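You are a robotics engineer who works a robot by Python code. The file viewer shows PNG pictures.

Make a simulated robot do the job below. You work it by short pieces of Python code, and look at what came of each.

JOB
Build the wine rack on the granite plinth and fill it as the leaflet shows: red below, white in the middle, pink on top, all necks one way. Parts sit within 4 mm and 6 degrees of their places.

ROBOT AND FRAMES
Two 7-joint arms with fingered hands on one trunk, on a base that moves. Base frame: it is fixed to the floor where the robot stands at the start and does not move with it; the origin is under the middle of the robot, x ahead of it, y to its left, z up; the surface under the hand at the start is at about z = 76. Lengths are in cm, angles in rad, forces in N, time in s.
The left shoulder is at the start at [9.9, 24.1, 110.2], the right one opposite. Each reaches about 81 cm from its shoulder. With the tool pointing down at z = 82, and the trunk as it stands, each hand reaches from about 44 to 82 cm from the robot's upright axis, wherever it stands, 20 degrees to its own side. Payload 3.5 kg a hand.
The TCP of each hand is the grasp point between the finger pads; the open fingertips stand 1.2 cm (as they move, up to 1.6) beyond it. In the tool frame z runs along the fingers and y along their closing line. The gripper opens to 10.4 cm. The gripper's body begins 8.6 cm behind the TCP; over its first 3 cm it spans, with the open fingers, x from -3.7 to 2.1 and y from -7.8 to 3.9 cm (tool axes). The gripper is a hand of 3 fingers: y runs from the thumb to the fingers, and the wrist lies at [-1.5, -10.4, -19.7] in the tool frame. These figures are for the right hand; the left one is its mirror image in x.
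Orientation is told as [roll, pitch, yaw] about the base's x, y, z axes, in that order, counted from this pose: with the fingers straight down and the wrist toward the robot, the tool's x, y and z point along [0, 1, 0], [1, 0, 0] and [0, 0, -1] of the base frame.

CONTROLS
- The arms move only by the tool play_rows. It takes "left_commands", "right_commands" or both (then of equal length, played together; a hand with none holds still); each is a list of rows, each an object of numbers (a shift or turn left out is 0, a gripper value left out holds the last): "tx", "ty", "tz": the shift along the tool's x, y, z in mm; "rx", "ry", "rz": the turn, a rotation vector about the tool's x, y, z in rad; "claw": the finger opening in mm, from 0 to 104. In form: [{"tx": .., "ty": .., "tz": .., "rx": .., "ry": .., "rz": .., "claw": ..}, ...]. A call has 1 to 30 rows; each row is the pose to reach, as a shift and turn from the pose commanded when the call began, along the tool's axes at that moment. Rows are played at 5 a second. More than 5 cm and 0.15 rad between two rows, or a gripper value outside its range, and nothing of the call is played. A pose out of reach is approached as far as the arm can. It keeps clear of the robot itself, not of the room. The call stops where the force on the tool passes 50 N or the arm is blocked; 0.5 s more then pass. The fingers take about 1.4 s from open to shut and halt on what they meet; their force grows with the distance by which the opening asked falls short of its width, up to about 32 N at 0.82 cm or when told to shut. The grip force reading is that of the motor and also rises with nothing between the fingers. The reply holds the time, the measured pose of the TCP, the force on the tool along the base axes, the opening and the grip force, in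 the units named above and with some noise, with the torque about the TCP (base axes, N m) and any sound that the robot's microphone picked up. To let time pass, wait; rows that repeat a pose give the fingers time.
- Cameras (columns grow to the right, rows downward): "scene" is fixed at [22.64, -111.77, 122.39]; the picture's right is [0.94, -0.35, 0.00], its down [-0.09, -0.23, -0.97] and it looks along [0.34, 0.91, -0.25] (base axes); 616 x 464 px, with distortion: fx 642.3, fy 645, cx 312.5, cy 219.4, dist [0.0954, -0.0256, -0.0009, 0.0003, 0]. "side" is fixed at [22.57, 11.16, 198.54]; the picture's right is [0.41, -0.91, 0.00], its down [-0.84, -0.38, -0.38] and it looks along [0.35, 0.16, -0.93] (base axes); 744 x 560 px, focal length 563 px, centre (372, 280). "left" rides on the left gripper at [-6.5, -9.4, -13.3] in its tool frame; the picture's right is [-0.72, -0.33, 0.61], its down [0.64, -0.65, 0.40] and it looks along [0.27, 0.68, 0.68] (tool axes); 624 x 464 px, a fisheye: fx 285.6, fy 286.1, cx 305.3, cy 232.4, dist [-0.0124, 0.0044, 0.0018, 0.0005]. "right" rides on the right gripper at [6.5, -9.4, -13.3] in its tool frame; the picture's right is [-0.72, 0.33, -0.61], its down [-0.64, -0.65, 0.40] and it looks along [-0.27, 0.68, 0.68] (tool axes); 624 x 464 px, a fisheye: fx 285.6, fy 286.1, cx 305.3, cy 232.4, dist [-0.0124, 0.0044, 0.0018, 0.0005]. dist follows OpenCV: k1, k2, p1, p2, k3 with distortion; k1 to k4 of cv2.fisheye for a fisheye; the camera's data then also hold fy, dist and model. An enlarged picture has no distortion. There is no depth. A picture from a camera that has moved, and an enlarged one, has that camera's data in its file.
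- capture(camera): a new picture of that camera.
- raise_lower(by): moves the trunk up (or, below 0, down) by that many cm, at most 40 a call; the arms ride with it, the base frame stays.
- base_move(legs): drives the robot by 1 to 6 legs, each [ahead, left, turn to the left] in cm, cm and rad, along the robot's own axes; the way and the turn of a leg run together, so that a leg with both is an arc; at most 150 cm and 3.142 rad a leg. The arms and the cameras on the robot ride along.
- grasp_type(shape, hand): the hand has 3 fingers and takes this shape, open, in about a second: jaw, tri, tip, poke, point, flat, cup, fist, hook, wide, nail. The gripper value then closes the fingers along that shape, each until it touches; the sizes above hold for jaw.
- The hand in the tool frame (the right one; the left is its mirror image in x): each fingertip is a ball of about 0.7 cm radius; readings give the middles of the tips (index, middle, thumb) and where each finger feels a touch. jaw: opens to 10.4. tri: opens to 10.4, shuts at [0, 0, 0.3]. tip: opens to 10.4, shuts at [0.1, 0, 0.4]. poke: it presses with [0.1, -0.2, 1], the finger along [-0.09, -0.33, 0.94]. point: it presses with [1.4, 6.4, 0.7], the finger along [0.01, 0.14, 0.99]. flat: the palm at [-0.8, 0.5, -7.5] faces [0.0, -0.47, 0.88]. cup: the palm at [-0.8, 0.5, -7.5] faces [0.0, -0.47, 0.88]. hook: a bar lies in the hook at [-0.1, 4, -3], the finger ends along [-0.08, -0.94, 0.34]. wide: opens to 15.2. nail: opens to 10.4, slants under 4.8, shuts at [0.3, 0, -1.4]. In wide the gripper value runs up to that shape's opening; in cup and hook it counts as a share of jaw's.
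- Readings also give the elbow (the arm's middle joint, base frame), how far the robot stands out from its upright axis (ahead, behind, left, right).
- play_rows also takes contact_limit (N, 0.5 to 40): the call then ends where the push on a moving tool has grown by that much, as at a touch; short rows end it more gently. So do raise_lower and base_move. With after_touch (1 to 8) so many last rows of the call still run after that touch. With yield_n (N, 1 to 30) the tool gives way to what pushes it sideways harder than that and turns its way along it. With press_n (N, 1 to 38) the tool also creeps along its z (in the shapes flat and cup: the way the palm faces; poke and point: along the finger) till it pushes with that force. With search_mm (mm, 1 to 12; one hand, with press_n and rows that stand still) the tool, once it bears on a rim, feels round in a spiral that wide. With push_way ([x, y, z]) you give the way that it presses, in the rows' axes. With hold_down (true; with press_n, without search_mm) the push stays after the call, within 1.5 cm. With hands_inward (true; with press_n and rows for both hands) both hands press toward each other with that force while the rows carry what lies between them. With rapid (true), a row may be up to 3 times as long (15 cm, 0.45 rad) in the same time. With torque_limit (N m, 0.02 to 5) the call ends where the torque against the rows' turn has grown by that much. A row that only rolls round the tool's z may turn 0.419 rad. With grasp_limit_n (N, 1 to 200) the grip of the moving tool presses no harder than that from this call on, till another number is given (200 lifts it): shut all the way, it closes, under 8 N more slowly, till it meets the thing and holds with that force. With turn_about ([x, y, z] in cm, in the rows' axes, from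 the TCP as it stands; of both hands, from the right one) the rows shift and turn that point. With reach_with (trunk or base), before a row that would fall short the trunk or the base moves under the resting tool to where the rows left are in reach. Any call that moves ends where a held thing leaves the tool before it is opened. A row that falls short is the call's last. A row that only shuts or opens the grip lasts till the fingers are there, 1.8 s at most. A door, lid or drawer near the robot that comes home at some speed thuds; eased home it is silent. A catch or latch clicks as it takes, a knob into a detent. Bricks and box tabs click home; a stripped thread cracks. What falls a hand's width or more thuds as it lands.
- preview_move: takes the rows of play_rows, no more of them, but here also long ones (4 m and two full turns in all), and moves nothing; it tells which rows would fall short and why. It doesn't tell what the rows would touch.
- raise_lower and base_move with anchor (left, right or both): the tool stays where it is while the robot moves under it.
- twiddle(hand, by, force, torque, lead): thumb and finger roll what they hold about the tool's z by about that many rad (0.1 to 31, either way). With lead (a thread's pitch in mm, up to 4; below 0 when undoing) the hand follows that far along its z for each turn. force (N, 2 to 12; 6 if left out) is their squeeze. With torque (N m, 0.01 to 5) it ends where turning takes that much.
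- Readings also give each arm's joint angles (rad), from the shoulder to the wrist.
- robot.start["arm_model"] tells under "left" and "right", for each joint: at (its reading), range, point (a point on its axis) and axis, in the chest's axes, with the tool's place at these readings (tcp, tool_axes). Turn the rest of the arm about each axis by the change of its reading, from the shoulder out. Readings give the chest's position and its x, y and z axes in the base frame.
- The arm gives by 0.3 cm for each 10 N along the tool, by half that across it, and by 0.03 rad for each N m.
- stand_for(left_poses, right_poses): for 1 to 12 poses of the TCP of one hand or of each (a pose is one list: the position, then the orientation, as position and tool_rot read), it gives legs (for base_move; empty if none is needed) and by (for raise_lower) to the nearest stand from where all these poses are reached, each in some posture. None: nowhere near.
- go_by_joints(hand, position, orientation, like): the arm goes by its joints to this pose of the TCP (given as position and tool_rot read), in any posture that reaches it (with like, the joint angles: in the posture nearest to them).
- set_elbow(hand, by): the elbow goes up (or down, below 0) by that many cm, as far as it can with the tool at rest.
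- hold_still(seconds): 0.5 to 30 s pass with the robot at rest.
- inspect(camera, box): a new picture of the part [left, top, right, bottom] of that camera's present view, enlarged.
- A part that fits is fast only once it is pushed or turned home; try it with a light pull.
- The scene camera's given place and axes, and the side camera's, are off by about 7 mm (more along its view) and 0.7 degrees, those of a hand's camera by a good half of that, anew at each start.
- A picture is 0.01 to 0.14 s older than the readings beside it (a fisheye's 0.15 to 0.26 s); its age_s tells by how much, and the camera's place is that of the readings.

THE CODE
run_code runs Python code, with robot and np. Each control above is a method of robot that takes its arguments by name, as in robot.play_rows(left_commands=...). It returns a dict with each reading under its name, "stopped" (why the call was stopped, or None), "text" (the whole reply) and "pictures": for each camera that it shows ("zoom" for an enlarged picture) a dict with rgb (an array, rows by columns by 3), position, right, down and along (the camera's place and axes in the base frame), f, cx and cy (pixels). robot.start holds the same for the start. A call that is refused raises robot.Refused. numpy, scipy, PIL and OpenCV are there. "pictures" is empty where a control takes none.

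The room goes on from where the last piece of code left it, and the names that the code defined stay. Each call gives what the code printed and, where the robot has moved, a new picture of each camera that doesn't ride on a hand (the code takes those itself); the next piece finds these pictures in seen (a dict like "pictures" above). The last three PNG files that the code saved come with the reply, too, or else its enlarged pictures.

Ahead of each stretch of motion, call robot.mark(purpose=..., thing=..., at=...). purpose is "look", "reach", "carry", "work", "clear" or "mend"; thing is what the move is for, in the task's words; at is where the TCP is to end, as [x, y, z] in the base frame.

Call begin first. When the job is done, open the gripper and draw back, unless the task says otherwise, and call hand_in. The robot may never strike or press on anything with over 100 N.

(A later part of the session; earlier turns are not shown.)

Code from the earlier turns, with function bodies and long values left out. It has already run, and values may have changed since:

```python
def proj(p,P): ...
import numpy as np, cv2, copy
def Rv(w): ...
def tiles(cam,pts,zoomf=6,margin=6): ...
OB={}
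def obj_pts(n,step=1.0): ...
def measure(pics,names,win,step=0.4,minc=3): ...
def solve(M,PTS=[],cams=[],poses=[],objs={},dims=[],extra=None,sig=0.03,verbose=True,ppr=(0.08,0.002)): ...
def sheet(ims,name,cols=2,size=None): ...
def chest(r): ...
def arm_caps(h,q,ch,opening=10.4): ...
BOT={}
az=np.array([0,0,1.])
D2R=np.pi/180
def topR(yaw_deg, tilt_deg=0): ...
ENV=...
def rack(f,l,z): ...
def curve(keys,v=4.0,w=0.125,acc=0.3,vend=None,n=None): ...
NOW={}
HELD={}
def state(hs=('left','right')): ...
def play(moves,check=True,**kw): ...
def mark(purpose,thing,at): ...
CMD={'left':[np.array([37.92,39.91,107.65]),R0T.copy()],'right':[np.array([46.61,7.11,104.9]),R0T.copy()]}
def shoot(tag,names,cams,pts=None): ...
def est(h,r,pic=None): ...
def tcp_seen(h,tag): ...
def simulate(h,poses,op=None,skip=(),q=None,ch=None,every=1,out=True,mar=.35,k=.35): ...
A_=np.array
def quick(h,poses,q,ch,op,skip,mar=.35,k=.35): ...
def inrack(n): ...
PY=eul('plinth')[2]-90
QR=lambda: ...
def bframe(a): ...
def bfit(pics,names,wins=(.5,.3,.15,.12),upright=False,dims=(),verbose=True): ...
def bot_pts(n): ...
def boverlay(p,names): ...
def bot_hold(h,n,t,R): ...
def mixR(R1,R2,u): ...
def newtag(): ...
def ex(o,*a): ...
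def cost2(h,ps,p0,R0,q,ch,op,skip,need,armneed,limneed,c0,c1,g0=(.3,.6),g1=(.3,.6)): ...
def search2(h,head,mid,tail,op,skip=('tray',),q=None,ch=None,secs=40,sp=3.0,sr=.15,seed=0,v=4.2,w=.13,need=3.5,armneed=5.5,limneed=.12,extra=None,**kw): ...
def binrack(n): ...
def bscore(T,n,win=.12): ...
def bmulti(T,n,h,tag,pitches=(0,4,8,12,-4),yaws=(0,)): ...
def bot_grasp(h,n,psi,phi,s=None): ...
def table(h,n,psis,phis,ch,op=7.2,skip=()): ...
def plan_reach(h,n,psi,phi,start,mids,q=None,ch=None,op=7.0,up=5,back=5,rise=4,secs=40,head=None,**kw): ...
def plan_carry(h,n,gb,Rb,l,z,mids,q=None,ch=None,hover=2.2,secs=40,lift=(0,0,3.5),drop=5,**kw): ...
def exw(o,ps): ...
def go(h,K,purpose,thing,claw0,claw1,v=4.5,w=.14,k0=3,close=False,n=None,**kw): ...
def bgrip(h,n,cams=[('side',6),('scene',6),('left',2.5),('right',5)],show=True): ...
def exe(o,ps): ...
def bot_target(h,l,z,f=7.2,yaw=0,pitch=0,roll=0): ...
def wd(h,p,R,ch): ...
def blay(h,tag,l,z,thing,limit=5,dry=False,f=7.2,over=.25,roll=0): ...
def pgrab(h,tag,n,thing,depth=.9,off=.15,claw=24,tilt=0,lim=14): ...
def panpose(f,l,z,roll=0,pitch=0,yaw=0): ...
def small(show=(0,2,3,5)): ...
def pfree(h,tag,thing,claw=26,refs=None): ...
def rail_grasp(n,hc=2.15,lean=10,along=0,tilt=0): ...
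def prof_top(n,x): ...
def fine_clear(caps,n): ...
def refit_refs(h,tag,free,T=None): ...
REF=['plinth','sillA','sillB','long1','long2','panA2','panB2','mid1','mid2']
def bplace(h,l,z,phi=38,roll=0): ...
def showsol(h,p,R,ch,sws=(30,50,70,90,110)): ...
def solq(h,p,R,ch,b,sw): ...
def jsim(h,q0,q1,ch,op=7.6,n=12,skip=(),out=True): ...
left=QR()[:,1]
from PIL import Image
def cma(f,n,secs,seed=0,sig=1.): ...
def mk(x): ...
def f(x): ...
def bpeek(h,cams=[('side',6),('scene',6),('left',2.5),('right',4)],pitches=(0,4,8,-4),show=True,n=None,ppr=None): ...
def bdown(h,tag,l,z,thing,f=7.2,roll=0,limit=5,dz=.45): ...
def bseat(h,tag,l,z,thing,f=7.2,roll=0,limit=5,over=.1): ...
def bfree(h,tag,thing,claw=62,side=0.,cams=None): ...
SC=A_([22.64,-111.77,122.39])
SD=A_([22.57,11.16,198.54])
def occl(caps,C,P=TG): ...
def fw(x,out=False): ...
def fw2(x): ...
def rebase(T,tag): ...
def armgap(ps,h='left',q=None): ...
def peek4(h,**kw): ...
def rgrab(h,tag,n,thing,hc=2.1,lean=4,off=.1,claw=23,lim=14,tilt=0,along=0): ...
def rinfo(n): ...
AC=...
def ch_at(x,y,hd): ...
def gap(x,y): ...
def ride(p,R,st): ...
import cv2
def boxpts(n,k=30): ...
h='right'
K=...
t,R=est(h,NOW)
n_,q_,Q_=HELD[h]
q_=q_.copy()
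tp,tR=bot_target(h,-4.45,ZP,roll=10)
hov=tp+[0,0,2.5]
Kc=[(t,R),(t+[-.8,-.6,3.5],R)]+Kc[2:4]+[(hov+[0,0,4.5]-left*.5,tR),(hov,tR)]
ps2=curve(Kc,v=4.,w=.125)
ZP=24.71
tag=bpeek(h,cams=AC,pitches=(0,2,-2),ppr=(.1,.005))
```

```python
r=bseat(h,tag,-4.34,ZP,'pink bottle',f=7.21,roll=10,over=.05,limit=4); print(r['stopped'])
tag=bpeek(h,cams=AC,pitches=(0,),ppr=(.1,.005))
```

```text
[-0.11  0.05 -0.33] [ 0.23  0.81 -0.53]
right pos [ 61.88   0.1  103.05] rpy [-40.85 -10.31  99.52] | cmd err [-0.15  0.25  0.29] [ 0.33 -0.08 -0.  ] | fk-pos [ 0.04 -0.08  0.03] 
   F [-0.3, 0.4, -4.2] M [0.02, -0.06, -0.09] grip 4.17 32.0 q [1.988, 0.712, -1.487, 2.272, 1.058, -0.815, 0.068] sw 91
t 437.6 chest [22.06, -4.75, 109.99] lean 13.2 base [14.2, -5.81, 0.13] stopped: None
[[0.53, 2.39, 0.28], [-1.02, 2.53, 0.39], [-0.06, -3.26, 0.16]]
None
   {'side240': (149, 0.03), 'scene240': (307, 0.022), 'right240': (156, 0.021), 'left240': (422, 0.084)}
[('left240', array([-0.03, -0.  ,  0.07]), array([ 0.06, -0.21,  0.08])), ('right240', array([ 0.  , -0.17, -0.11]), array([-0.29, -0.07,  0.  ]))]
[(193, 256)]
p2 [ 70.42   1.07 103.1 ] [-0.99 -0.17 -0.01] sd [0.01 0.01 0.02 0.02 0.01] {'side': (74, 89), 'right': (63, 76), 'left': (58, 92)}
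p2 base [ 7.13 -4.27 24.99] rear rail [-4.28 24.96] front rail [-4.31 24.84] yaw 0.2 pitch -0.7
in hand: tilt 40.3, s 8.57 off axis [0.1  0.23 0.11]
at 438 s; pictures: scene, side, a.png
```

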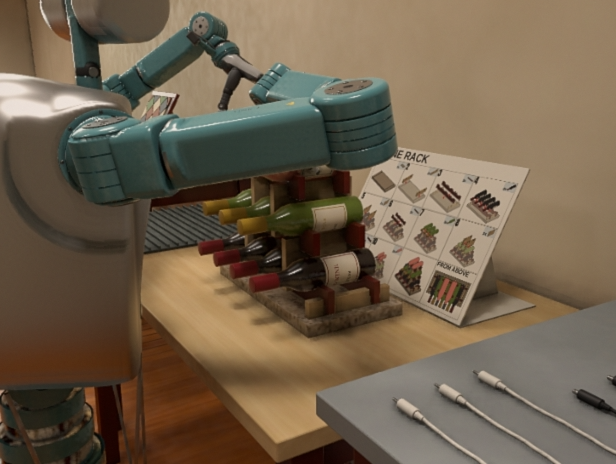

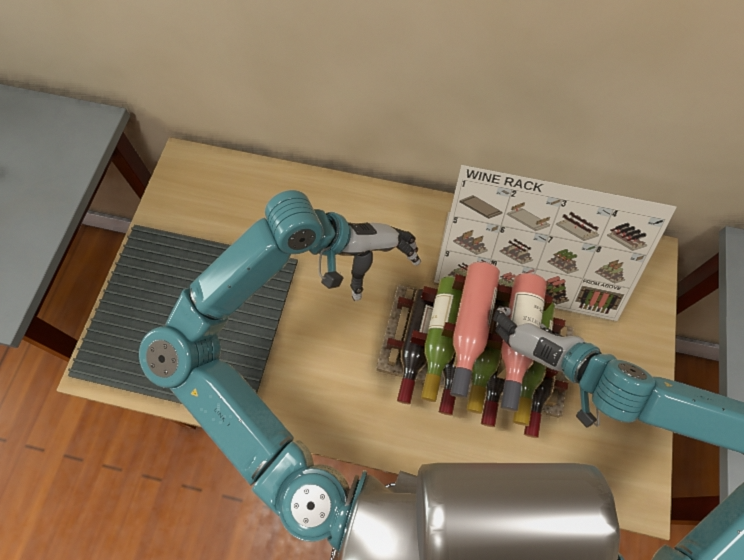

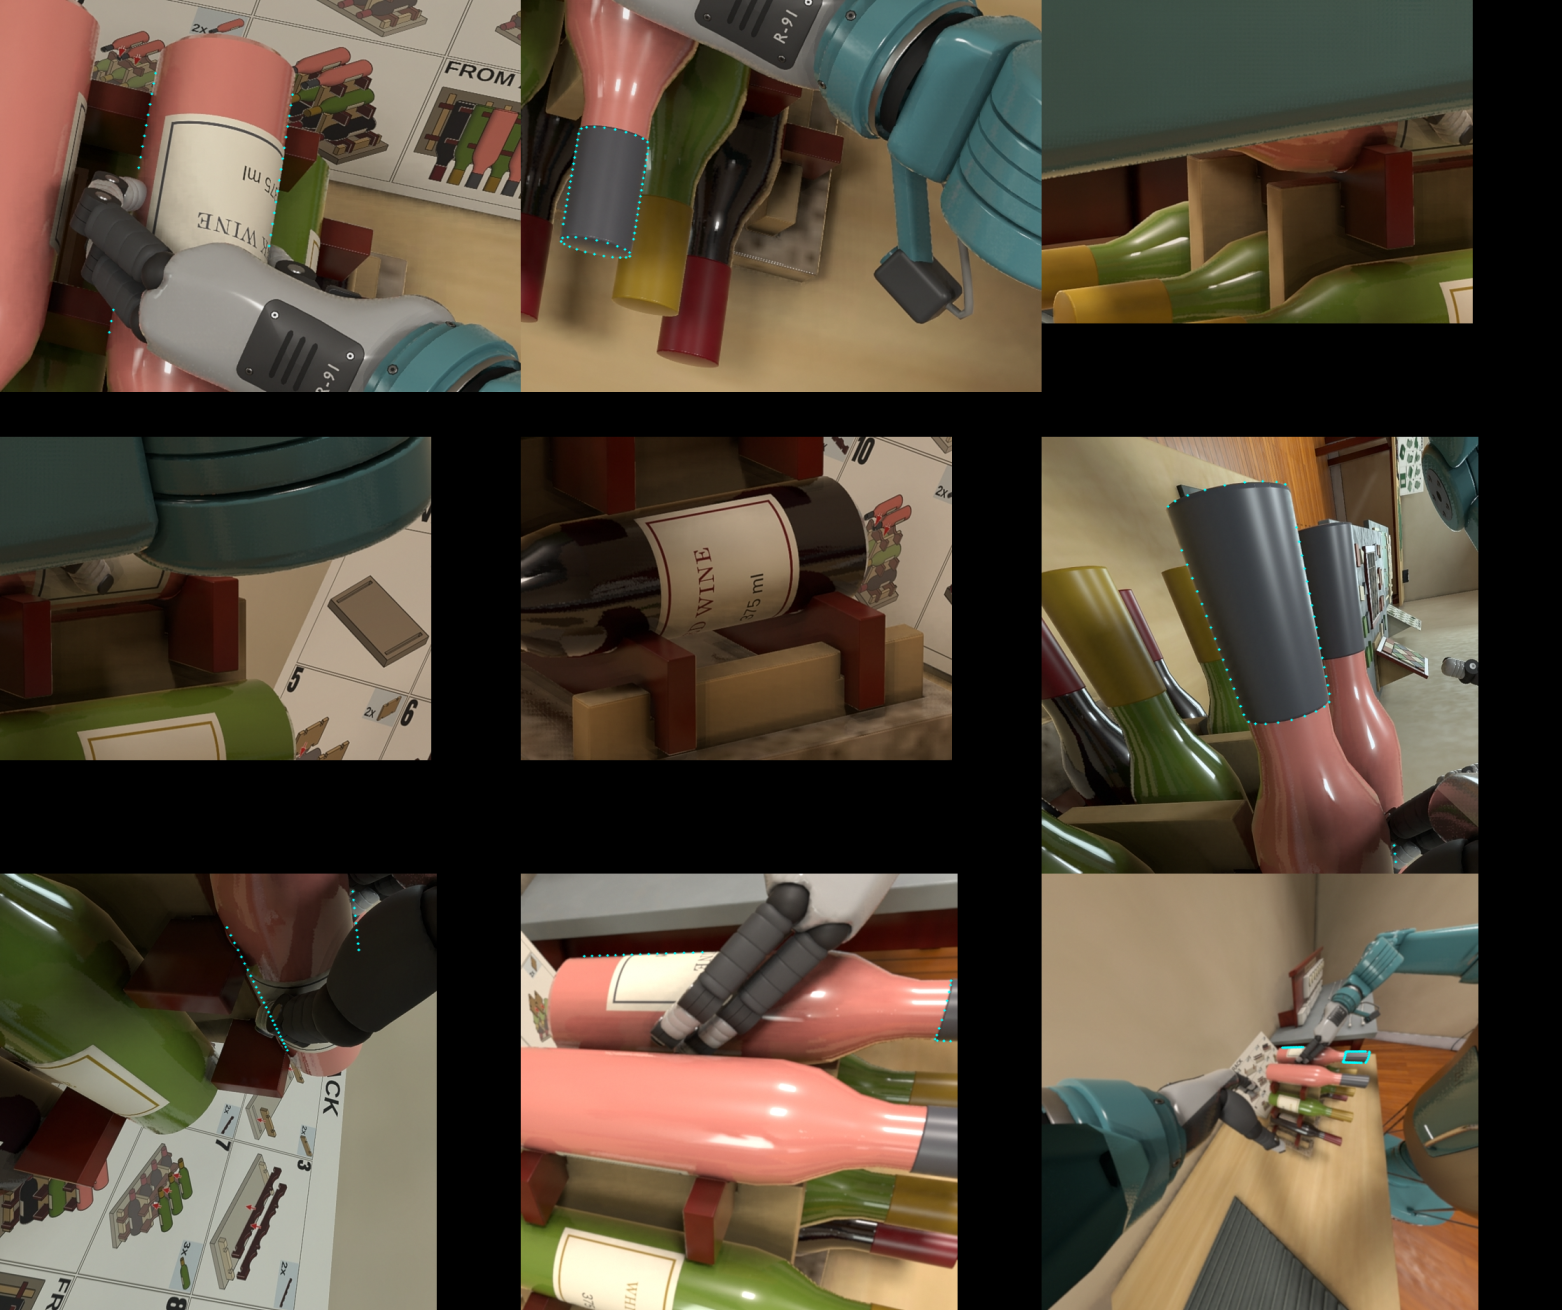

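```python
t,R=tcp_seen(h,tag); CMD[h]=[t,R]; tp=t+QR()@A_([.06,-.03,-.08])
mark('carry','pink bottle',tp); r=play({h:([(tp,R)],0)},contact_limit=6); state([h])
tag=bpeek(h,cams=AC,pitches=(0,),ppr=(.1,.005),show=False)
b0=dict(BOT['p2']); T=[p for p in bpeek.T if p['cam'] in('side','right')]; bfit(T,['p2'],wins=(.2,.12)); binrack('p2'); BOT['p2']=b0
```

```text
right pos [ 61.93   0.09 103.02] rpy [-40.85 -10.31  99.52] | cmd err [-0.07  0.26  0.21] [0.25 0.08 0.02] | fk-pos [-0.03 -0.06 -0.06] 
   F [-1.5, 0.3, -3.5] M [0.02, -0.02, -0.07] grip 4.16 32.4 q [1.988, 0.712, -1.491, 2.271, 1.058, -0.812, 0.066] sw 92
t 438.4 chest [22.02, -4.75, 109.99] lean 13.2 base [14.2, -5.81, 0.13] stopped: None
   {'side241': (135, 0.029), 'scene241': (299, 0.028), 'right241': (156, 0.02), 'left241': (421, 0.075)}
[('left241', array([-0.01,  0.04,  0.06]), array([ 0.05, -0.24,  0.03])), ('right241', array([-0.01, -0.15, -0.08]), array([-0.33, -0.18, -0.06]))]
[(191, 253)]
p2 [ 70.46   1.07 103.07] [-0.98 -0.17 -0.01] sd [0.01 0.01 0.01 0.02 0.01] {'side': (72, 89), 'right': (63, 75), 'left': (57, 89)}
p2 base [ 7.17 -4.28 24.95] rear rail [-4.29 24.93] front rail [-4.34 24.82] yaw 0.3 pitch -0.6
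in hand: tilt 40.5, s 8.59 off axis [0.11 0.26 0.12]
p2 [ 70.5    1.03 102.82] [-0.99 -0.17  0.  ] sd [0.02 0.01 0.03 0.03 0.02] {'side': (80, 89), 'right': (56, 73)}
p2 base [ 7.2  -4.32 24.7 ] rear rail [-4.33 24.7 ] front rail [-4.36 24.71] yaw 0.2 pitch 0.0
at 439 s; pictures: scene, side, 2370_zoom.png, 2372_zoom.png, 2373_zoom.png
```

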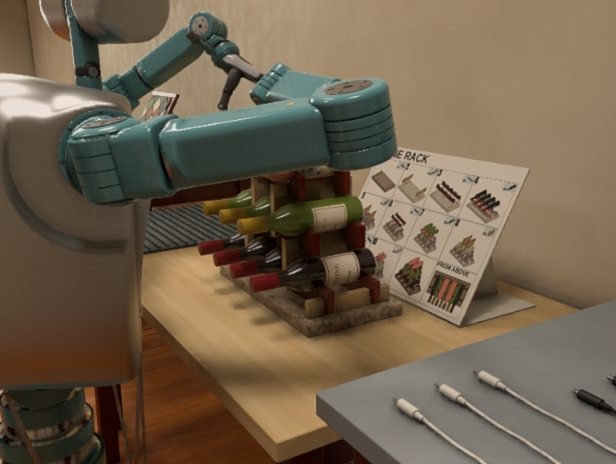

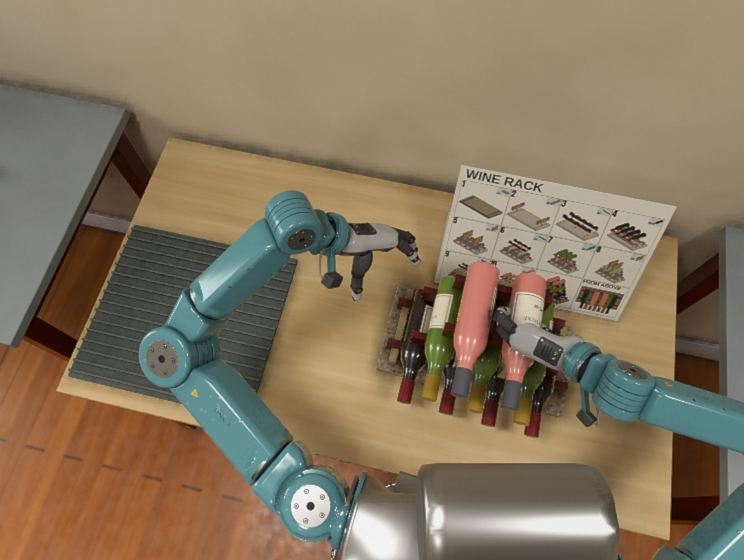

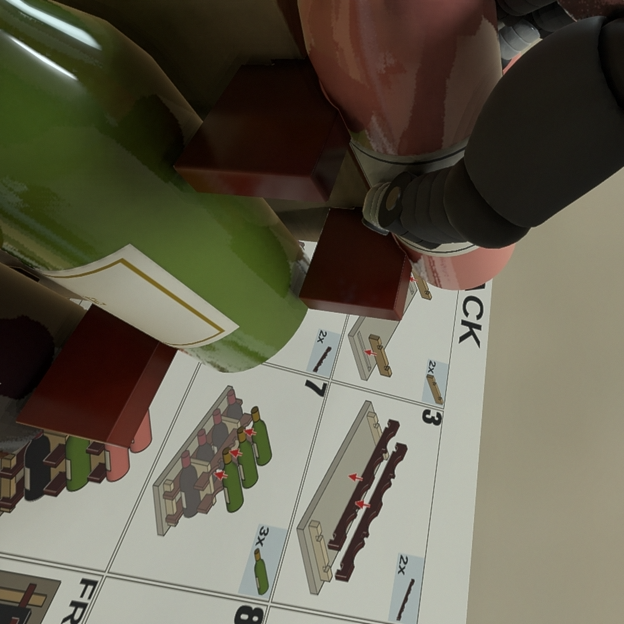

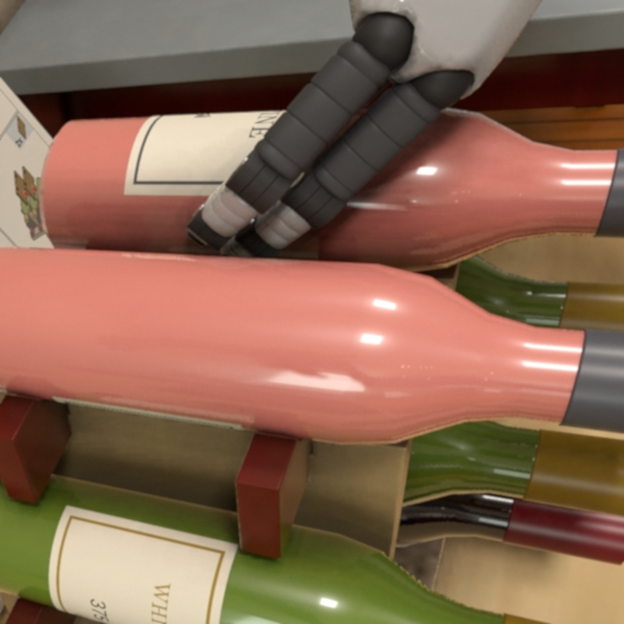

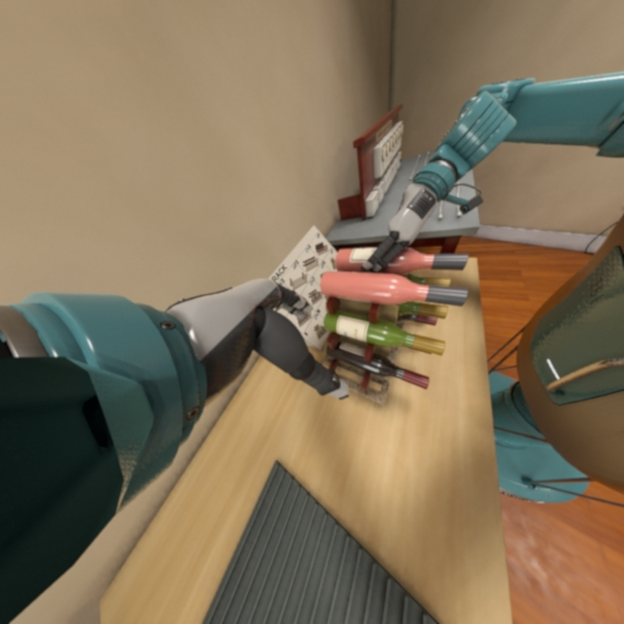

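```python
bfit(T,['p2'],wins=(.2,.12))
tag=bfree(h,tag,'pink bottle',65,side=.2,cams=[('side',6),('scene',6),('right',2.5)])
t,R=CMD[h]; ch=chest(NOW)
# retreat: up, then out to the right; the left hand draws back a little as well
Re=Rv(A_([0,0,-35*D2R]))@mixR(R,topR(PY+90),.5)
KR=[(t,R),(t+[0,0,4],R),(t+[0,0,10]-left*2,R),(A_([60,-16,116.]),mixR(R,Re,.6)),(A_([58,-30,115.]),Re)]
ps=curve(KR,v=4.3,w=.13); q=simulate(h,ps,[6.7]*4+[10.4]*(len(ps)-4),every=1); print(simulate.W, occl(arm_caps(h,q,ch,10.4),SC),occl(arm_caps(h,q,ch,10.4),SD))
```

```text
p2 [ 70.5    1.03 102.82] [-0.99 -0.17  0.  ] sd [0.02 0.01 0.03 0.03 0.02] {'side': (80, 89), 'right': (56, 73)}
right pos [ 62.19  -0.26 102.66] rpy [-40.74 -10.43  99.47] | cmd err [ 0.2   0.07 -0.16] [0.43 0.34 0.05] | fk-pos [-0.19  0.12  0.13] 
   F [-0.6, 0.0, 0.3] M [0.0, -0.01, 0.02] grip 6.64 0.0 q [1.983, 0.719, -1.492, 2.271, 1.061, -0.806, 0.056] sw 91
t 440.8 chest [22.04, -4.75, 109.99] lean 13.2 base [14.2, -5.81, 0.13] stopped: None
None [[0.54, 3.96, 0.39], [-1.2, 3.95, 0.38], [-0.02, -4.14, 0.28]]
   {'side242': (140, 0.031), 'scene242': (286, 0.027), 'right242': (141, 0.019)}
[('right242', array([-0.01, -0.07, -0.04]), array([-0.5 , -0.15, -0.15]))]
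[(136, 160)]
p2 [ 70.58   1.03 102.78] [-0.99 -0.17  0.  ] sd [0.02 0.01 0.02 0.02 0.02] {'side': (80, 92), 'right': (56, 68)}
p2 base [ 7.28 -4.34 24.66] rear rail [-4.35 24.67] front rail [-4.38 24.68] yaw 0.2 pitch 0.1
1 [ 62.1  -0.3 103.4] sw 91 [ 2.    0.72 -1.49  2.26  1.09 -0.81  0.04] (12.2, 'p2') (0.2, 'p2') 
2 [ 62.1  -0.4 105.3] sw 91 [ 2.05  0.72 -1.47  2.24  1.17 -0.82  0.01] (13.7, 'p2') (0.5, 'p2') 
3 [ 62.2  -0.9 108.3] sw 91 [ 2.11  0.73 -1.43  2.2   1.3  -0.84 -0.06] (16.3, 'p2') (2.7, 'p2') 
4 [ 62.2  -2.9 111.8] sw 90 [ 2.19  0.77 -1.39  2.17  1.47 -0.89 -0.13] (20.1, 'p2') (5.4, 'p2') 
5 [ 61.7  -6.6 113.6] sw 88 [ 2.24  0.86 -1.35  2.18  1.58 -0.97 -0.11] (23.9, 'p2') (7.4, 'p2') 
6 [ 61.  -10.6 114.6] sw 85 [ 2.29  0.94 -1.33  2.19  1.68 -1.06 -0.09] (26.1, 'p2') (9.1, 'p2') 
7 [ 60.3 -14.6 115.2] sw 81 [ 2.33  1.04 -1.31  2.2   1.76 -1.15 -0.08] (26.1, 'p2') (11.2, 'p2') 
8 [ 59.7 -18.7 115.4] sw 76 [ 2.36  1.14 -1.29  2.2   1.83 -1.23 -0.09] (26.1, 'p2') (13.9, 'p2') 
9 [ 59.1 -22.6 115.4] sw 71 [ 2.38  1.23 -1.28  2.19  1.89 -1.31 -0.11] (26.1, 'tableR') (16.7, 'p2') 
10 [ 58.6 -25.7 115.3] sw 67 [ 2.39  1.3  -1.27  2.17  1.92 -1.37 -0.13] (25.5, 'tableR') (19.1, 'p2') 
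11 [ 58.3 -28.  115.1] sw 64 [ 2.4   1.35 -1.27  2.16  1.95 -1.42 -0.15] (25.1, 'tableR') (20.9, 'shortB') 
12 [ 58.1 -29.4 115. ] sw 62 [ 2.4   1.38 -1.27  2.15  1.96 -1.45 -0.17] (24.8, 'tableR') (22.0, 'shortB') 
13 [ 58. -30. 115.] sw 61 [ 2.41  1.39 -1.27  2.14  1.96 -1.46 -0.17] (24.7, 'tableR') (22.4, 'shortB') 
{'arm': (12.2, 'p2'), 'hand': (0.2, 'p2'), 'held': (99, ''), 'short': 0, 'lim': 0.25, 'sw': 62, 'n': 13} 0.600581281391061 0.0
at 441 s; pictures: scene, side, a.png
```

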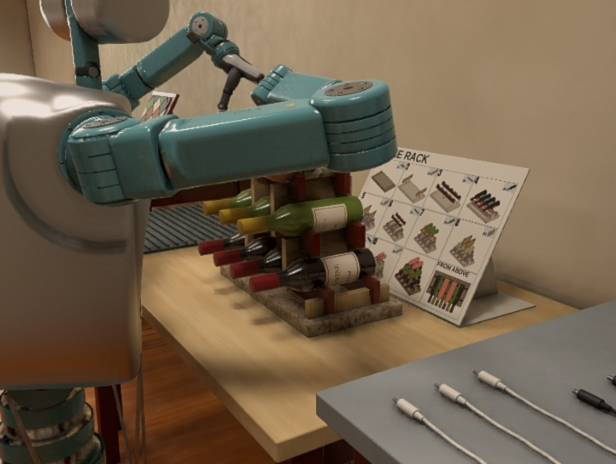

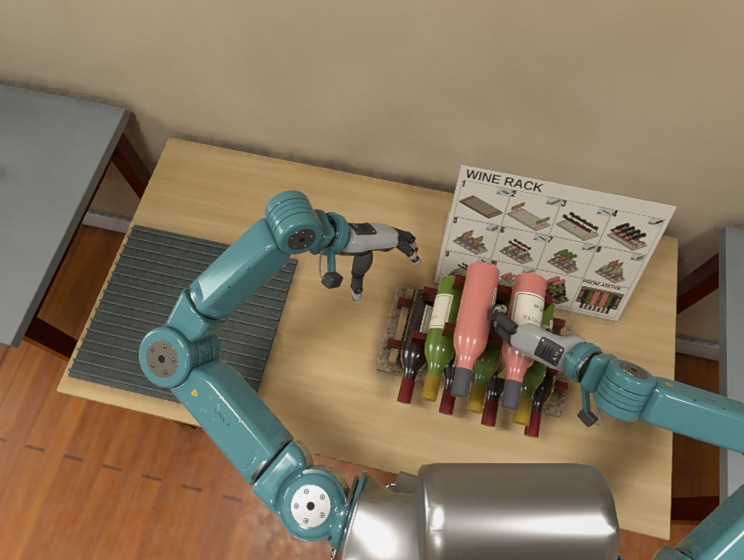

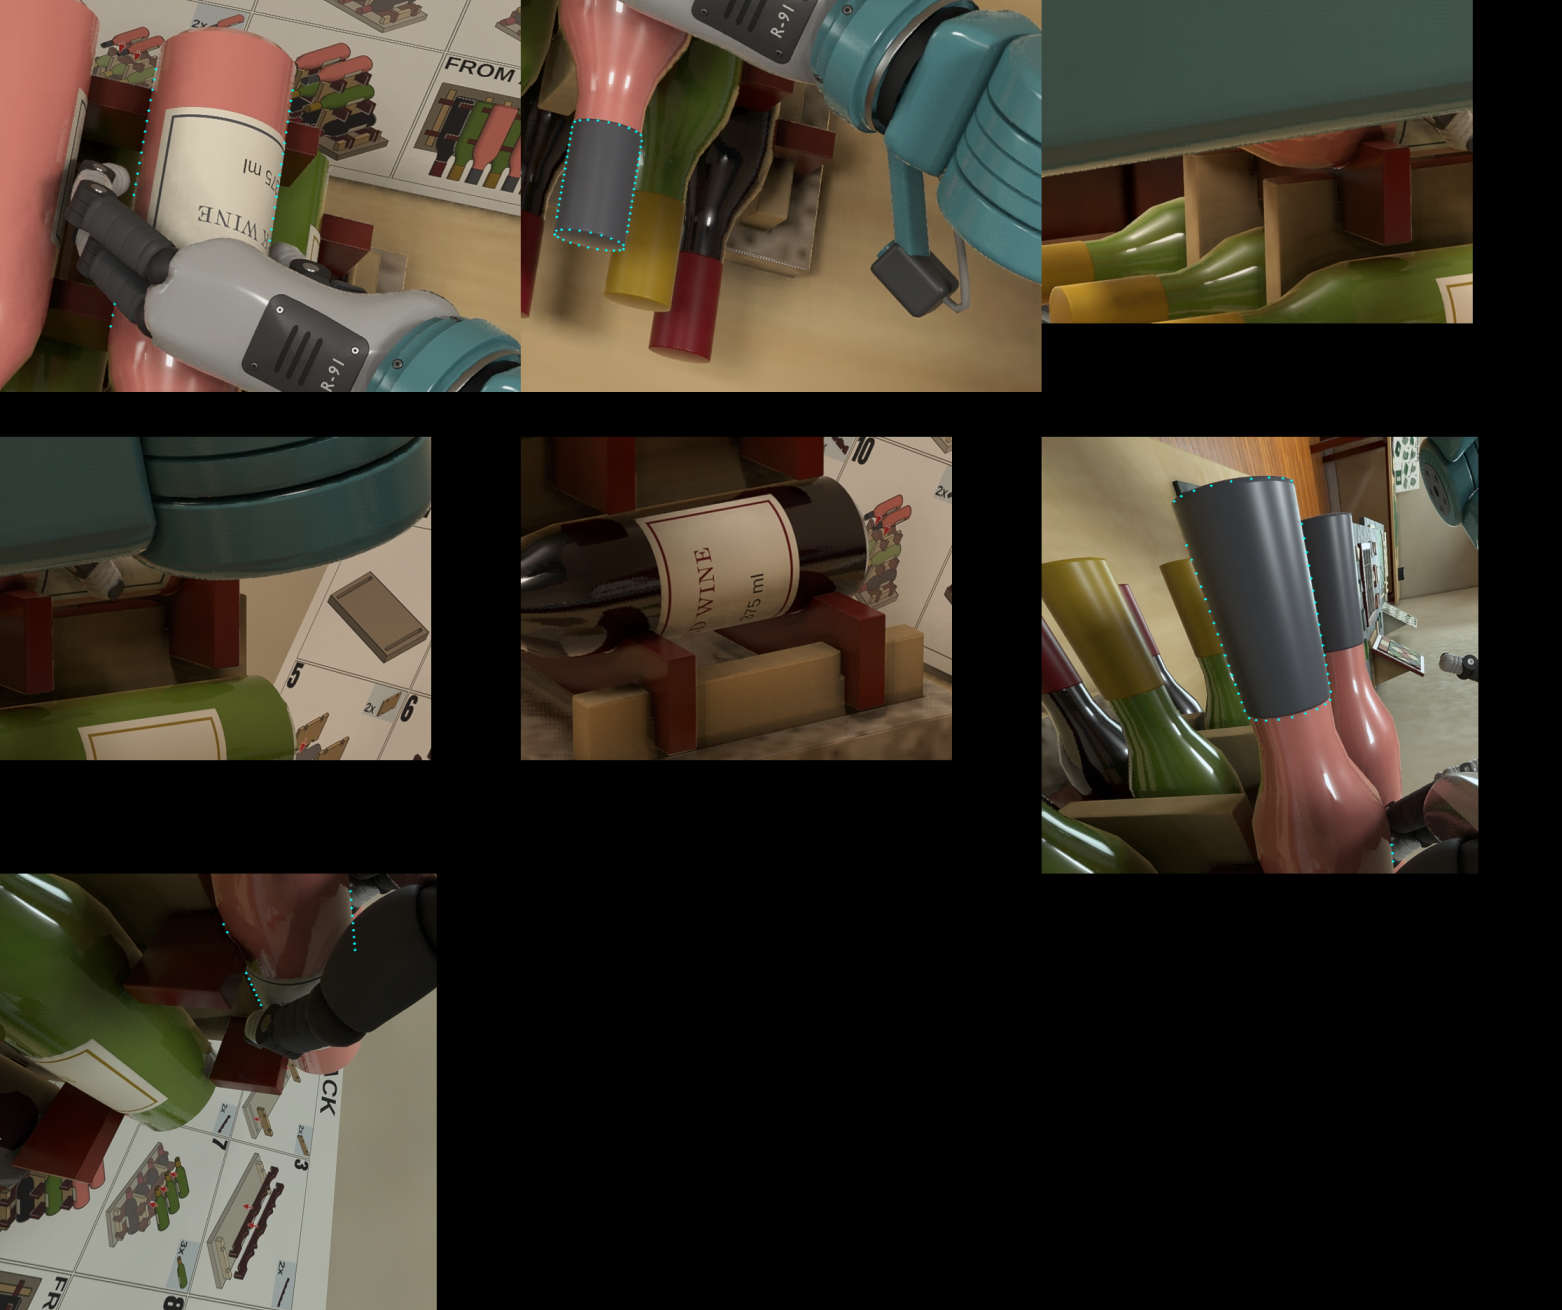

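```python
TG2=np.array([rack(f,l,z) for f in(-16,-11,-5,0,6) for l,z in((-4.3,25),(4.3,26),(-8.5,16))]); res=[]
for x in(60,66,72):
  for y in(-14,-20,-26):
    for z in(116,121,126):
      for rot in(0,-25):
        Re=Rv(A_([0,0,rot*D2R]))@mixR(R,topR(PY+90),.6); pe=A_([x,y,z],float)
        KR=[(t,R),(t+[0,0,4],R),(t+[0,0,11]-left*2,R),(pe,Re)]; ps=curve(KR,v=4.3,w=.13); o=quick(h,ps,np.array(NOW[h+'_joint angles']),ch,8.,()); q=np.asarray(o['Q'])[-1]; caps=arm_caps(h,q,ch,10.4)
        res.append((round(occl(caps,SC,TG2),2),round(occl(caps,SD,TG2),2),len(ps),x,y,z,rot,round(float(np.min(o['lim'])),2),round(float(np.max(o['err'])),2),round(float(o['hand'][-1]),1)))
for r_ in sorted(res,key=lambda r:r[0]+r[1]+.01*r[2])[:12]: print(r_)
```

```text
(np.float64(0.02), np.float64(0.0), 11, 60, -14, 126, -25, 0.25, 0.0, 20.8)
(np.float64(0.02), np.float64(0.0), 11, 66, -14, 126, -25, 0.25, 0.0, 21.2)
(np.float64(0.02), np.float64(0.0), 11, 72, -14, 126, 0, 0.25, 0.0, 21.5)
(np.float64(0.02), np.float64(0.0), 11, 72, -14, 126, -25, 0.25, 0.0, 21.6)
(np.float64(0.03), np.float64(0.0), 11, 66, -14, 126, 0, 0.25, 0.0, 21.1)
(np.float64(0.04), np.float64(0.0), 11, 60, -14, 126, 0, 0.25, 0.0, 20.7)
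(np.float64(0.03), np.float64(0.0), 12, 60, -20, 126, -25, 0.25, 0.0, 23.5)
(np.float64(0.03), np.float64(0.0), 12, 66, -20, 126, -25, 0.25, 0.0, 24.0)
(np.float64(0.03), np.float64(0.0), 12, 72, -20, 126, 0, 0.25, 0.0, 23.5)
(np.float64(0.03), np.float64(0.0), 12, 72, -20, 126, -25, 0.25, 0.0, 24.6)
(np.float64(0.05), np.float64(0.0), 11, 60, -14, 121, -25, 0.25, 0.0, 16.2)
(np.float64(0.03), np.float64(0.0), 13, 72, -26, 126, 0, 0.15, 0.0, 19.7)
at 441 s; pictures: none, as the robot has not moved
```

```python
Re=Rv(A_([0,0,-25*D2R]))@mixR(R,topR(PY+90),.6); pe=A_([64,-19,124.])
KR=[(t,R),(t+[0,0,4],R),(t+[0,0,11]-left*2,R),(pe,Re)]; ps=curve(KR,v=4.3,w=.13); n=len(ps); simulate(h,ps,[6.7]*4+[10.4]*(n-4),out=False); print(simulate.W)
tl,Rl=est('left',NOW); CMD['left']=[tl,Rl]; pl_=A_([53,37,113.]); u=np.linspace(0,1,n+1)[1:]; u=u*u*(3-2*u); psl=[(tl+(pl_-tl)*x,Rl) for x in u]
simulate('left',psl,10.4,out=False); print(simulate.W)
mark('clear','pink bottle',pe); r=play({'right':(ps,[65]*4+[104]*(n-4)),'left':(psl,104)}); state(['left','right'])
```

```text
{'arm': (12.2, 'p2'), 'hand': (0.2, 'p2'), 'held': (99, ''), 'short': 0, 'lim': 0.25, 'sw': 73, 'n': 11}
{'arm': (22.2, 'p1'), 'hand': (10.7, 'p1'), 'held': (99, ''), 'short': 0, 'lim': 0.29, 'sw': 60, 'n': 11}
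left pos [ 53.02  36.97 112.97] rpy [-19.94   0.   -30.77] | cmd err [ 0.02 -0.03 -0.03] [ 0.05  0.   -0.02] | fk-pos [ 0.04 -0.01 -0.16] 
   F [0.2, 0.5, -0.7] M [0.0, -0.02, 0.02] grip 9.49 0.0 q [1.963, 1.314, -1.021, 1.532, 2.121, -1.728, -0.073] sw 59
right pos [ 64.   -19.06 124.1 ] rpy [-15.81  -4.7   73.97] | cmd err [ 0.   -0.06  0.1 ] [0.9  0.23 0.3 ] | fk-pos [ 0.03 -0.06 -0.2 ] 
   F [-1.1, -0.1, 0.5] M [-0.02, 0.0, 0.02] grip 9.81 0.0 q [2.433, 0.855, -1.274, 1.606, 2.012, -1.515, -0.262] sw 72
t 443.7 chest [22.08, -4.8, 109.97] lean 13.1 base [14.2, -5.81, 0.13] stopped: None
at 444 s; pictures: scene, side
```

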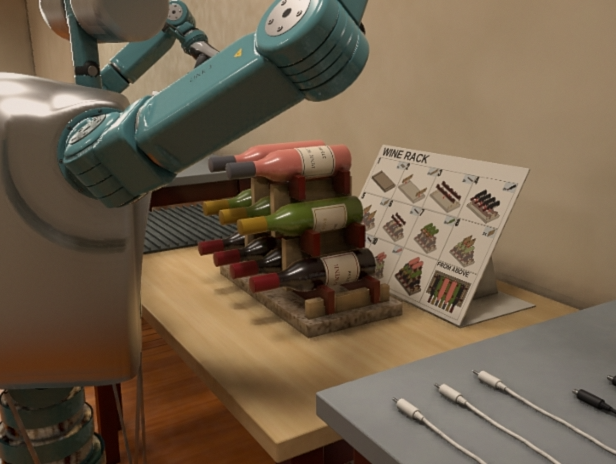

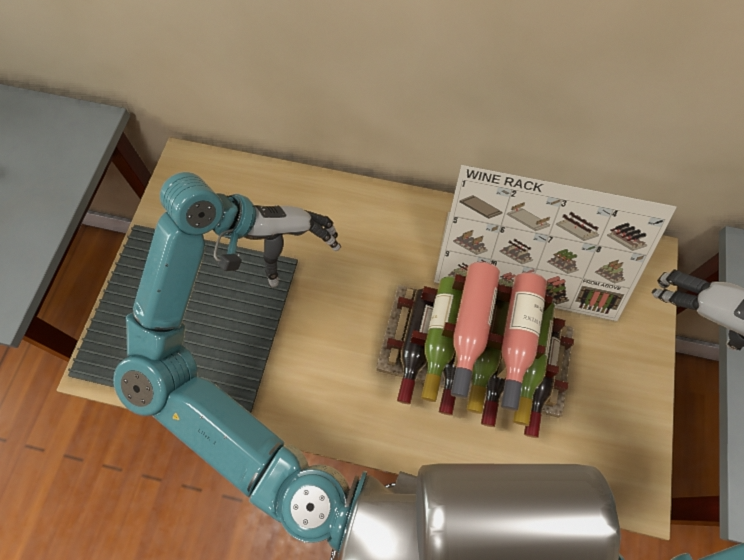

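```python
allb=['r1','r2','r3','r4','g1','g2','g3','p1','p2']; parts=[n for n in REF if n!='plinth']
tag=newtag(); P=np.vstack([bot_pts(n) for n in allb]+[obj_pts(n) for n in REF]); T=shoot(tag,[],[('side',6),('scene',6),('right',5),('left',4)],pts=P); rebase(T,tag); poses=['left'+tag,'right'+tag]
for win in(.6,.4,.25,.15):
    M=measure(T,REF,win); solve(M,poses=poses,objs={},ppr=(.15,.008),verbose=win<.2)
old={n:inrack(n) for n in parts}; keep={n:dict(OB[n]) for n in REF}
for win in(.2,.12):
    M=measure(T,REF,win); sd=solve(M,poses=poses,objs={n:range(6) for n in parts},ppr=(.15,.008),verbose=win<.15)
for n in parts: print(n,np.round(old[n][0],2),'->',np.round(inrack(n)[0],2),np.round(inrack(n)[1],1),[round(float(sd[('o',n,i)]),2) for i in range(3)])
TS=[p for p in T if p['cam']!='left']; bfit(TS,allb,wins=(.25,.15,.12),verbose=False)
for n in allb: binrack(n)
ims=[boverlay(p,allb) for p in TS]; print([p['cam'] for p in TS]); sheet(ims[:9],'a.png',3,size=.65); sheet(ims[9:18] or ims[:1],'b.png',3,size=.65)
```

```text
{'side243': (601, 0.029), 'scene243': (667, 0.026), 'right243': (665, 0.028), 'left243': (1015, 0.067)}
   {'side243': (602, 0.023), 'scene243': (671, 0.013), 'right243': (656, 0.019), 'left243': (1024, 0.053)}
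sillA [ 0.02 17.02 -1.15] -> [-0.05 16.93 -1.01] [  1.   -0.6 179.8] [0.02, 0.05, 0.04]
sillB [  0.05 -17.03  -1.12] -> [  0.03 -17.    -1.14] [ 1.2  0.1 -0.1] [0.01, 0.04, 0.01]
long1 [ 4.87 -0.03  0.69] -> [ 4.87 -0.06  0.69] [-0.9 -0.1 90.1] [0.01, 0.02, 0.03]
long2 [-4.75 -0.05  0.71] -> [-4.71 -0.08  0.68] [-0.8 -0.  90. ] [0.02, 0.02, 0.03]
panA2 [ 0.11 -8.55  2.49] -> [ 0.06 -8.52  2.58] [ 1.1 -0.5  0.6] [0.04, 0.09, 0.11]
panB2 [0.11 8.48 2.49] -> [0.14 8.58 2.22] [ 0.8 -0.2 -0.5] [0.05, 0.22, 0.13]
mid1 [ 4.84 -0.1   9.88] -> [ 4.86 -0.08  9.86] [-0.9  0.  90. ] [0.02, 0.02, 0.02]
mid2 [-4.76 -0.05  9.84] -> [-4.76 -0.05  9.84] [-0.2  0.  89.9] [0.02, 0.01, 0.02]
panA1 [ 0.04 -4.24 11.68] -> [ 0.08 -4.26 11.64] [ 0.2 -0.1  0.2] [0.01, 0.04, 0.03]
panB1 [ 0.04  4.31 11.68] -> [ 0.07  4.32 11.69] [ 0.9 -0.2  0.4] [0.03, 0.04, 0.03]
shortA [ 4.87 -0.07 19.06] -> [ 4.93 -0.08 19.02] [-1.   0.3 90. ] [0.02, 0.02, 0.02]
shortB [-4.78 -0.1  19.04] -> [-4.7 -0.1 19. ] [-0.2  0.3 90. ] [0.02, 0.02, 0.02]
r1 base [  7.18 -12.85   6.32] rear rail [-12.85   6.32] front rail [-12.85   6.31] yaw 0.0 pitch -0.0
r2 base [ 7.09 -4.52  6.25] rear rail [-4.5   6.26] front rail [-4.42  6.28] yaw -0.5 pitch 0.1
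r3 base [7.22 4.16 6.34] rear rail [4.17 6.33] front rail [4.17 6.33] yaw -0.0 pitch -0.1
r4 base [ 7.22 12.75  6.13] rear rail [12.74  6.15] front rail [12.72  6.23] yaw 0.2 pitch 0.5
g1 base [ 7.15  8.49 15.61] rear rail [ 8.48 15.6 ] front rail [ 8.46 15.54] yaw 0.1 pitch -0.3
g2 base [ 7.18 -0.13 15.53] rear rail [-0.13 15.53] front rail [-0.11 15.51] yaw -0.1 pitch -0.1
g3 base [ 7.2  -8.59 15.51] rear rail [-8.59 15.51] front rail [-8.59 15.5 ] yaw -0.0 pitch -0.0
p1 base [ 7.24  4.15 24.73] rear rail [ 4.15 24.72] front rail [ 4.14 24.7 ] yaw 0.0 pitch -0.2
p2 base [ 7.3  -4.34 24.74] rear rail [-4.34 24.74] front rail [-4.36 24.73] yaw 0.1 pitch -0.1
['side', 'side', 'side', 'side', 'scene', 'scene', 'scene', 'scene', 'scene', 'scene', 'scene', 'scene', 'right', 'right', 'right', 'right', 'right']
at 446 s; pictures: a.png, b.png
```

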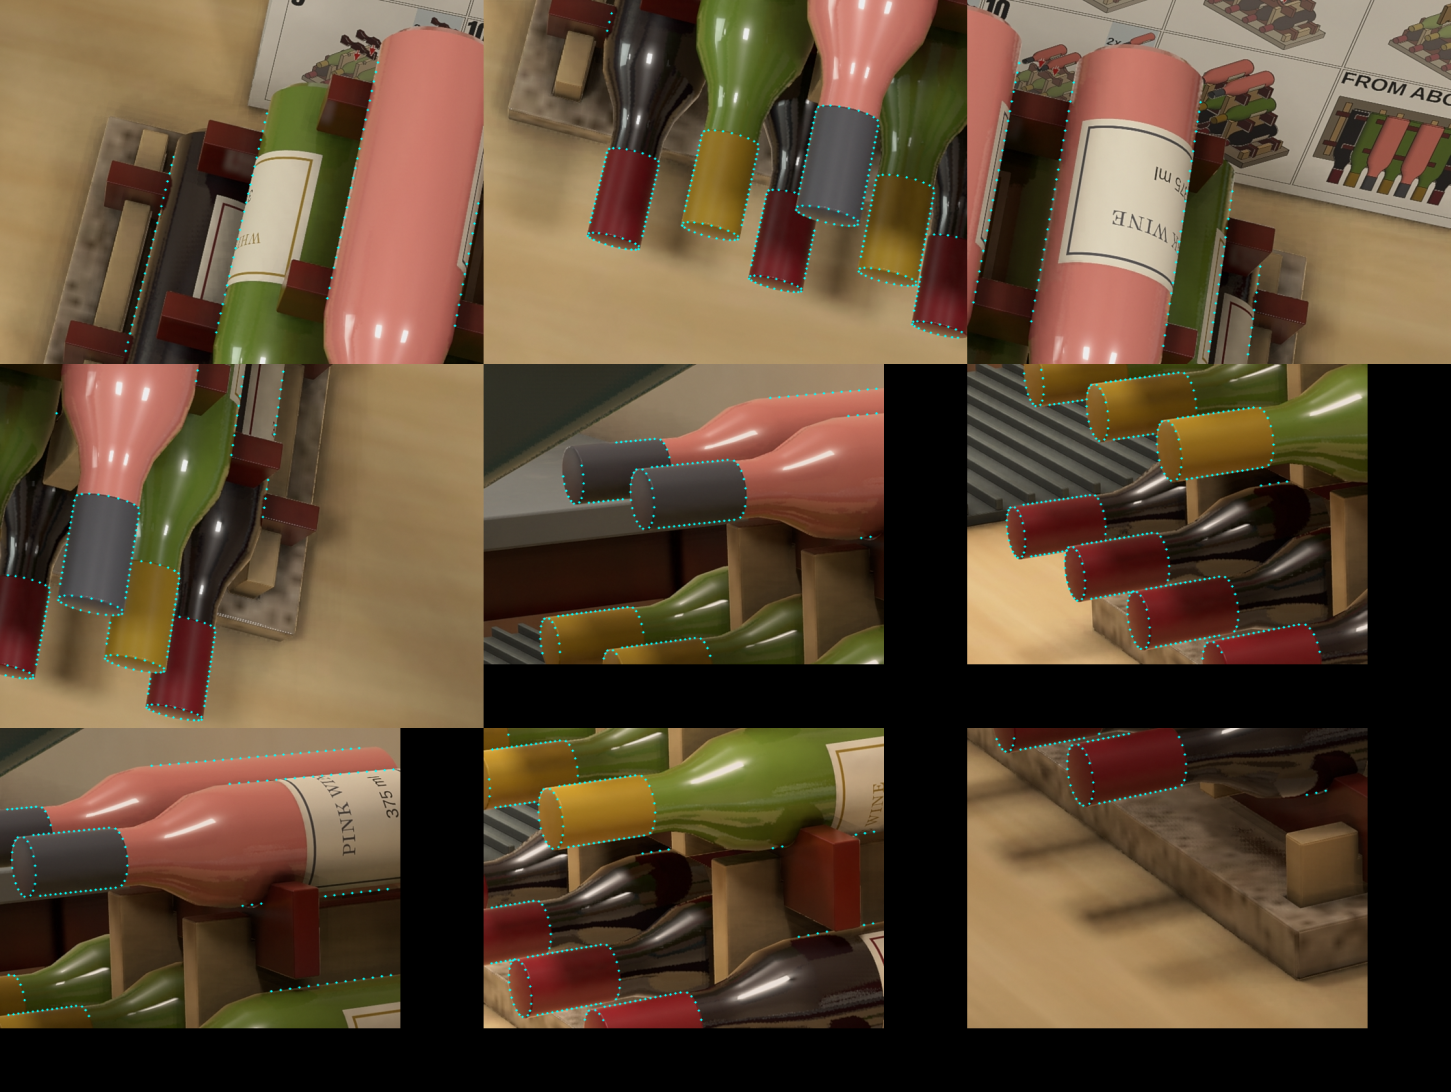

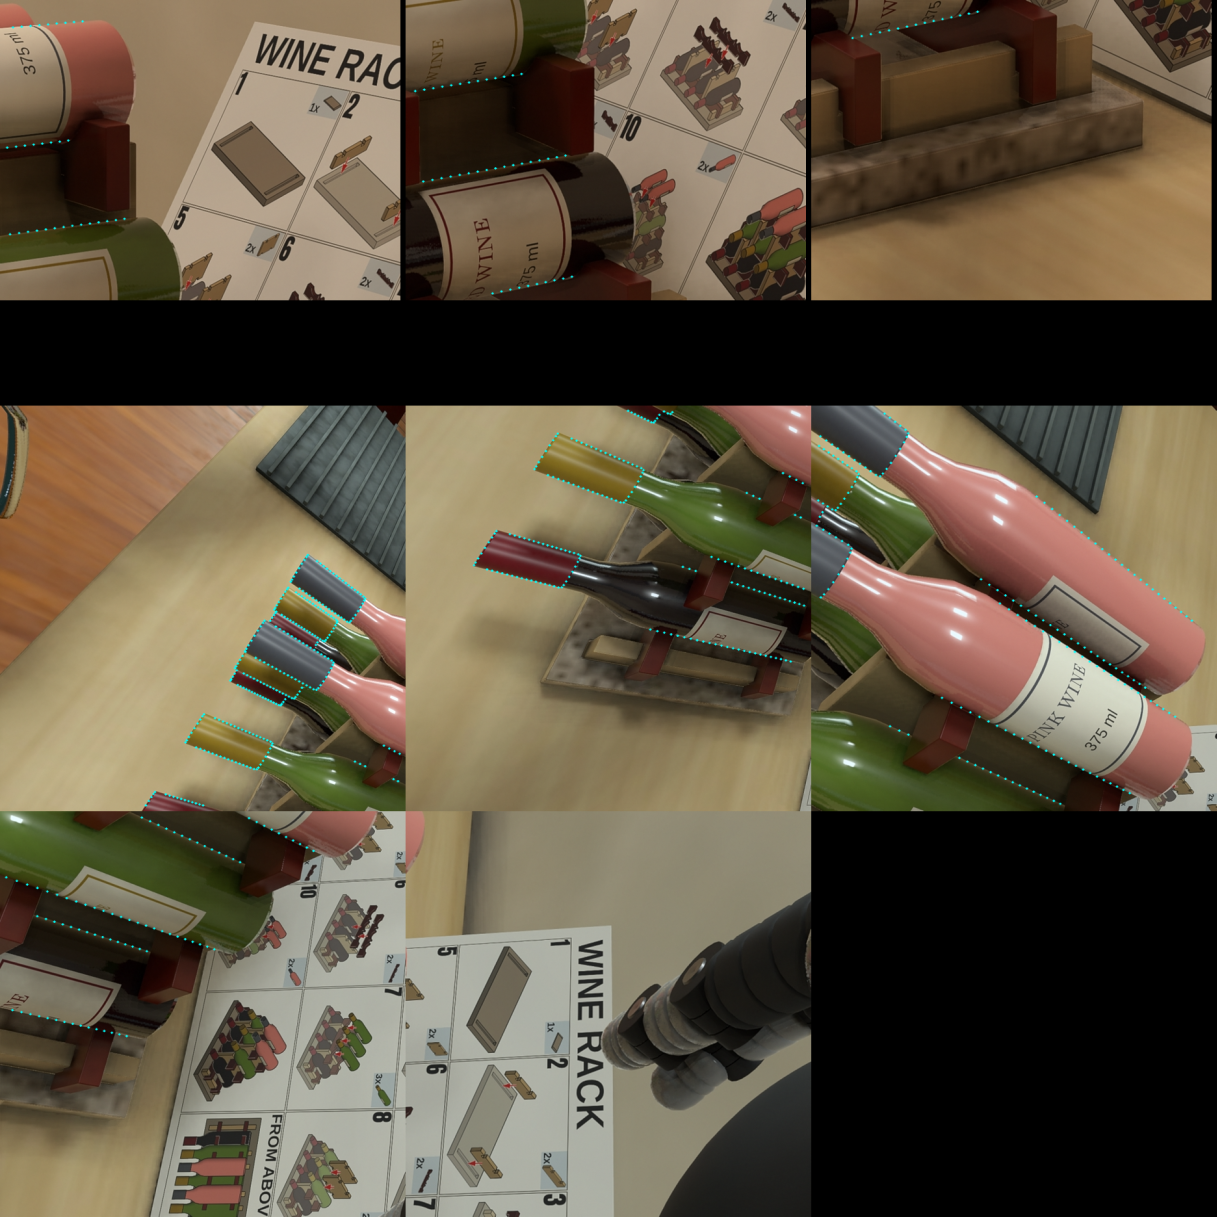

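```python
c_,Ql,hw=ENV['leaflet']; ex_=-Ql[:,0]; ey_=Ql[:,1]
ctr=c_+ex_*15.3-ey_*10.6
S=100; us=np.arange(-5.6,5.6,1/S); vs=np.arange(4.2,-4.2,-1/S); Pl=ctr+us[None,:,None]*ex_+vs[:,None,None]*ey_
outs=[]
for cam in('right','side','scene'):
    corners=np.array([Pl[0,0],Pl[0,-1],Pl[-1,0],Pl[-1,-1],ctr]); p=list(tiles(cam,corners,6)); 
    best_=None
    for pp in p:
        uv=proj(pp,Pl.reshape(-1,3)); uv=uv[0] if isinstance(uv,tuple) else uv; uv=uv[:,:2].reshape(len(vs),len(us),2).astype(np.float32); H_,W_=pp['rgb'].shape[:2]
        cov=((uv[...,0]>0)&(uv[...,0]<W_)&(uv[...,1]>0)&(uv[...,1]<H_)).mean()
        if best_ is None or cov>best_[0]: best_=(cov,cv2.remap(pp['rgb'],uv[...,0],uv[...,1],cv2.INTER_CUBIC))
    outs.append(best_[1]); print(cam,best_[0])
LF=outs
Image.fromarray(outs[0]).save('a.png'); Image.fromarray(outs[1]).save('b.png')
```

```text
right 1.0
side 1.0
scene 1.0
at 449 s; pictures: a.png, b.png
```

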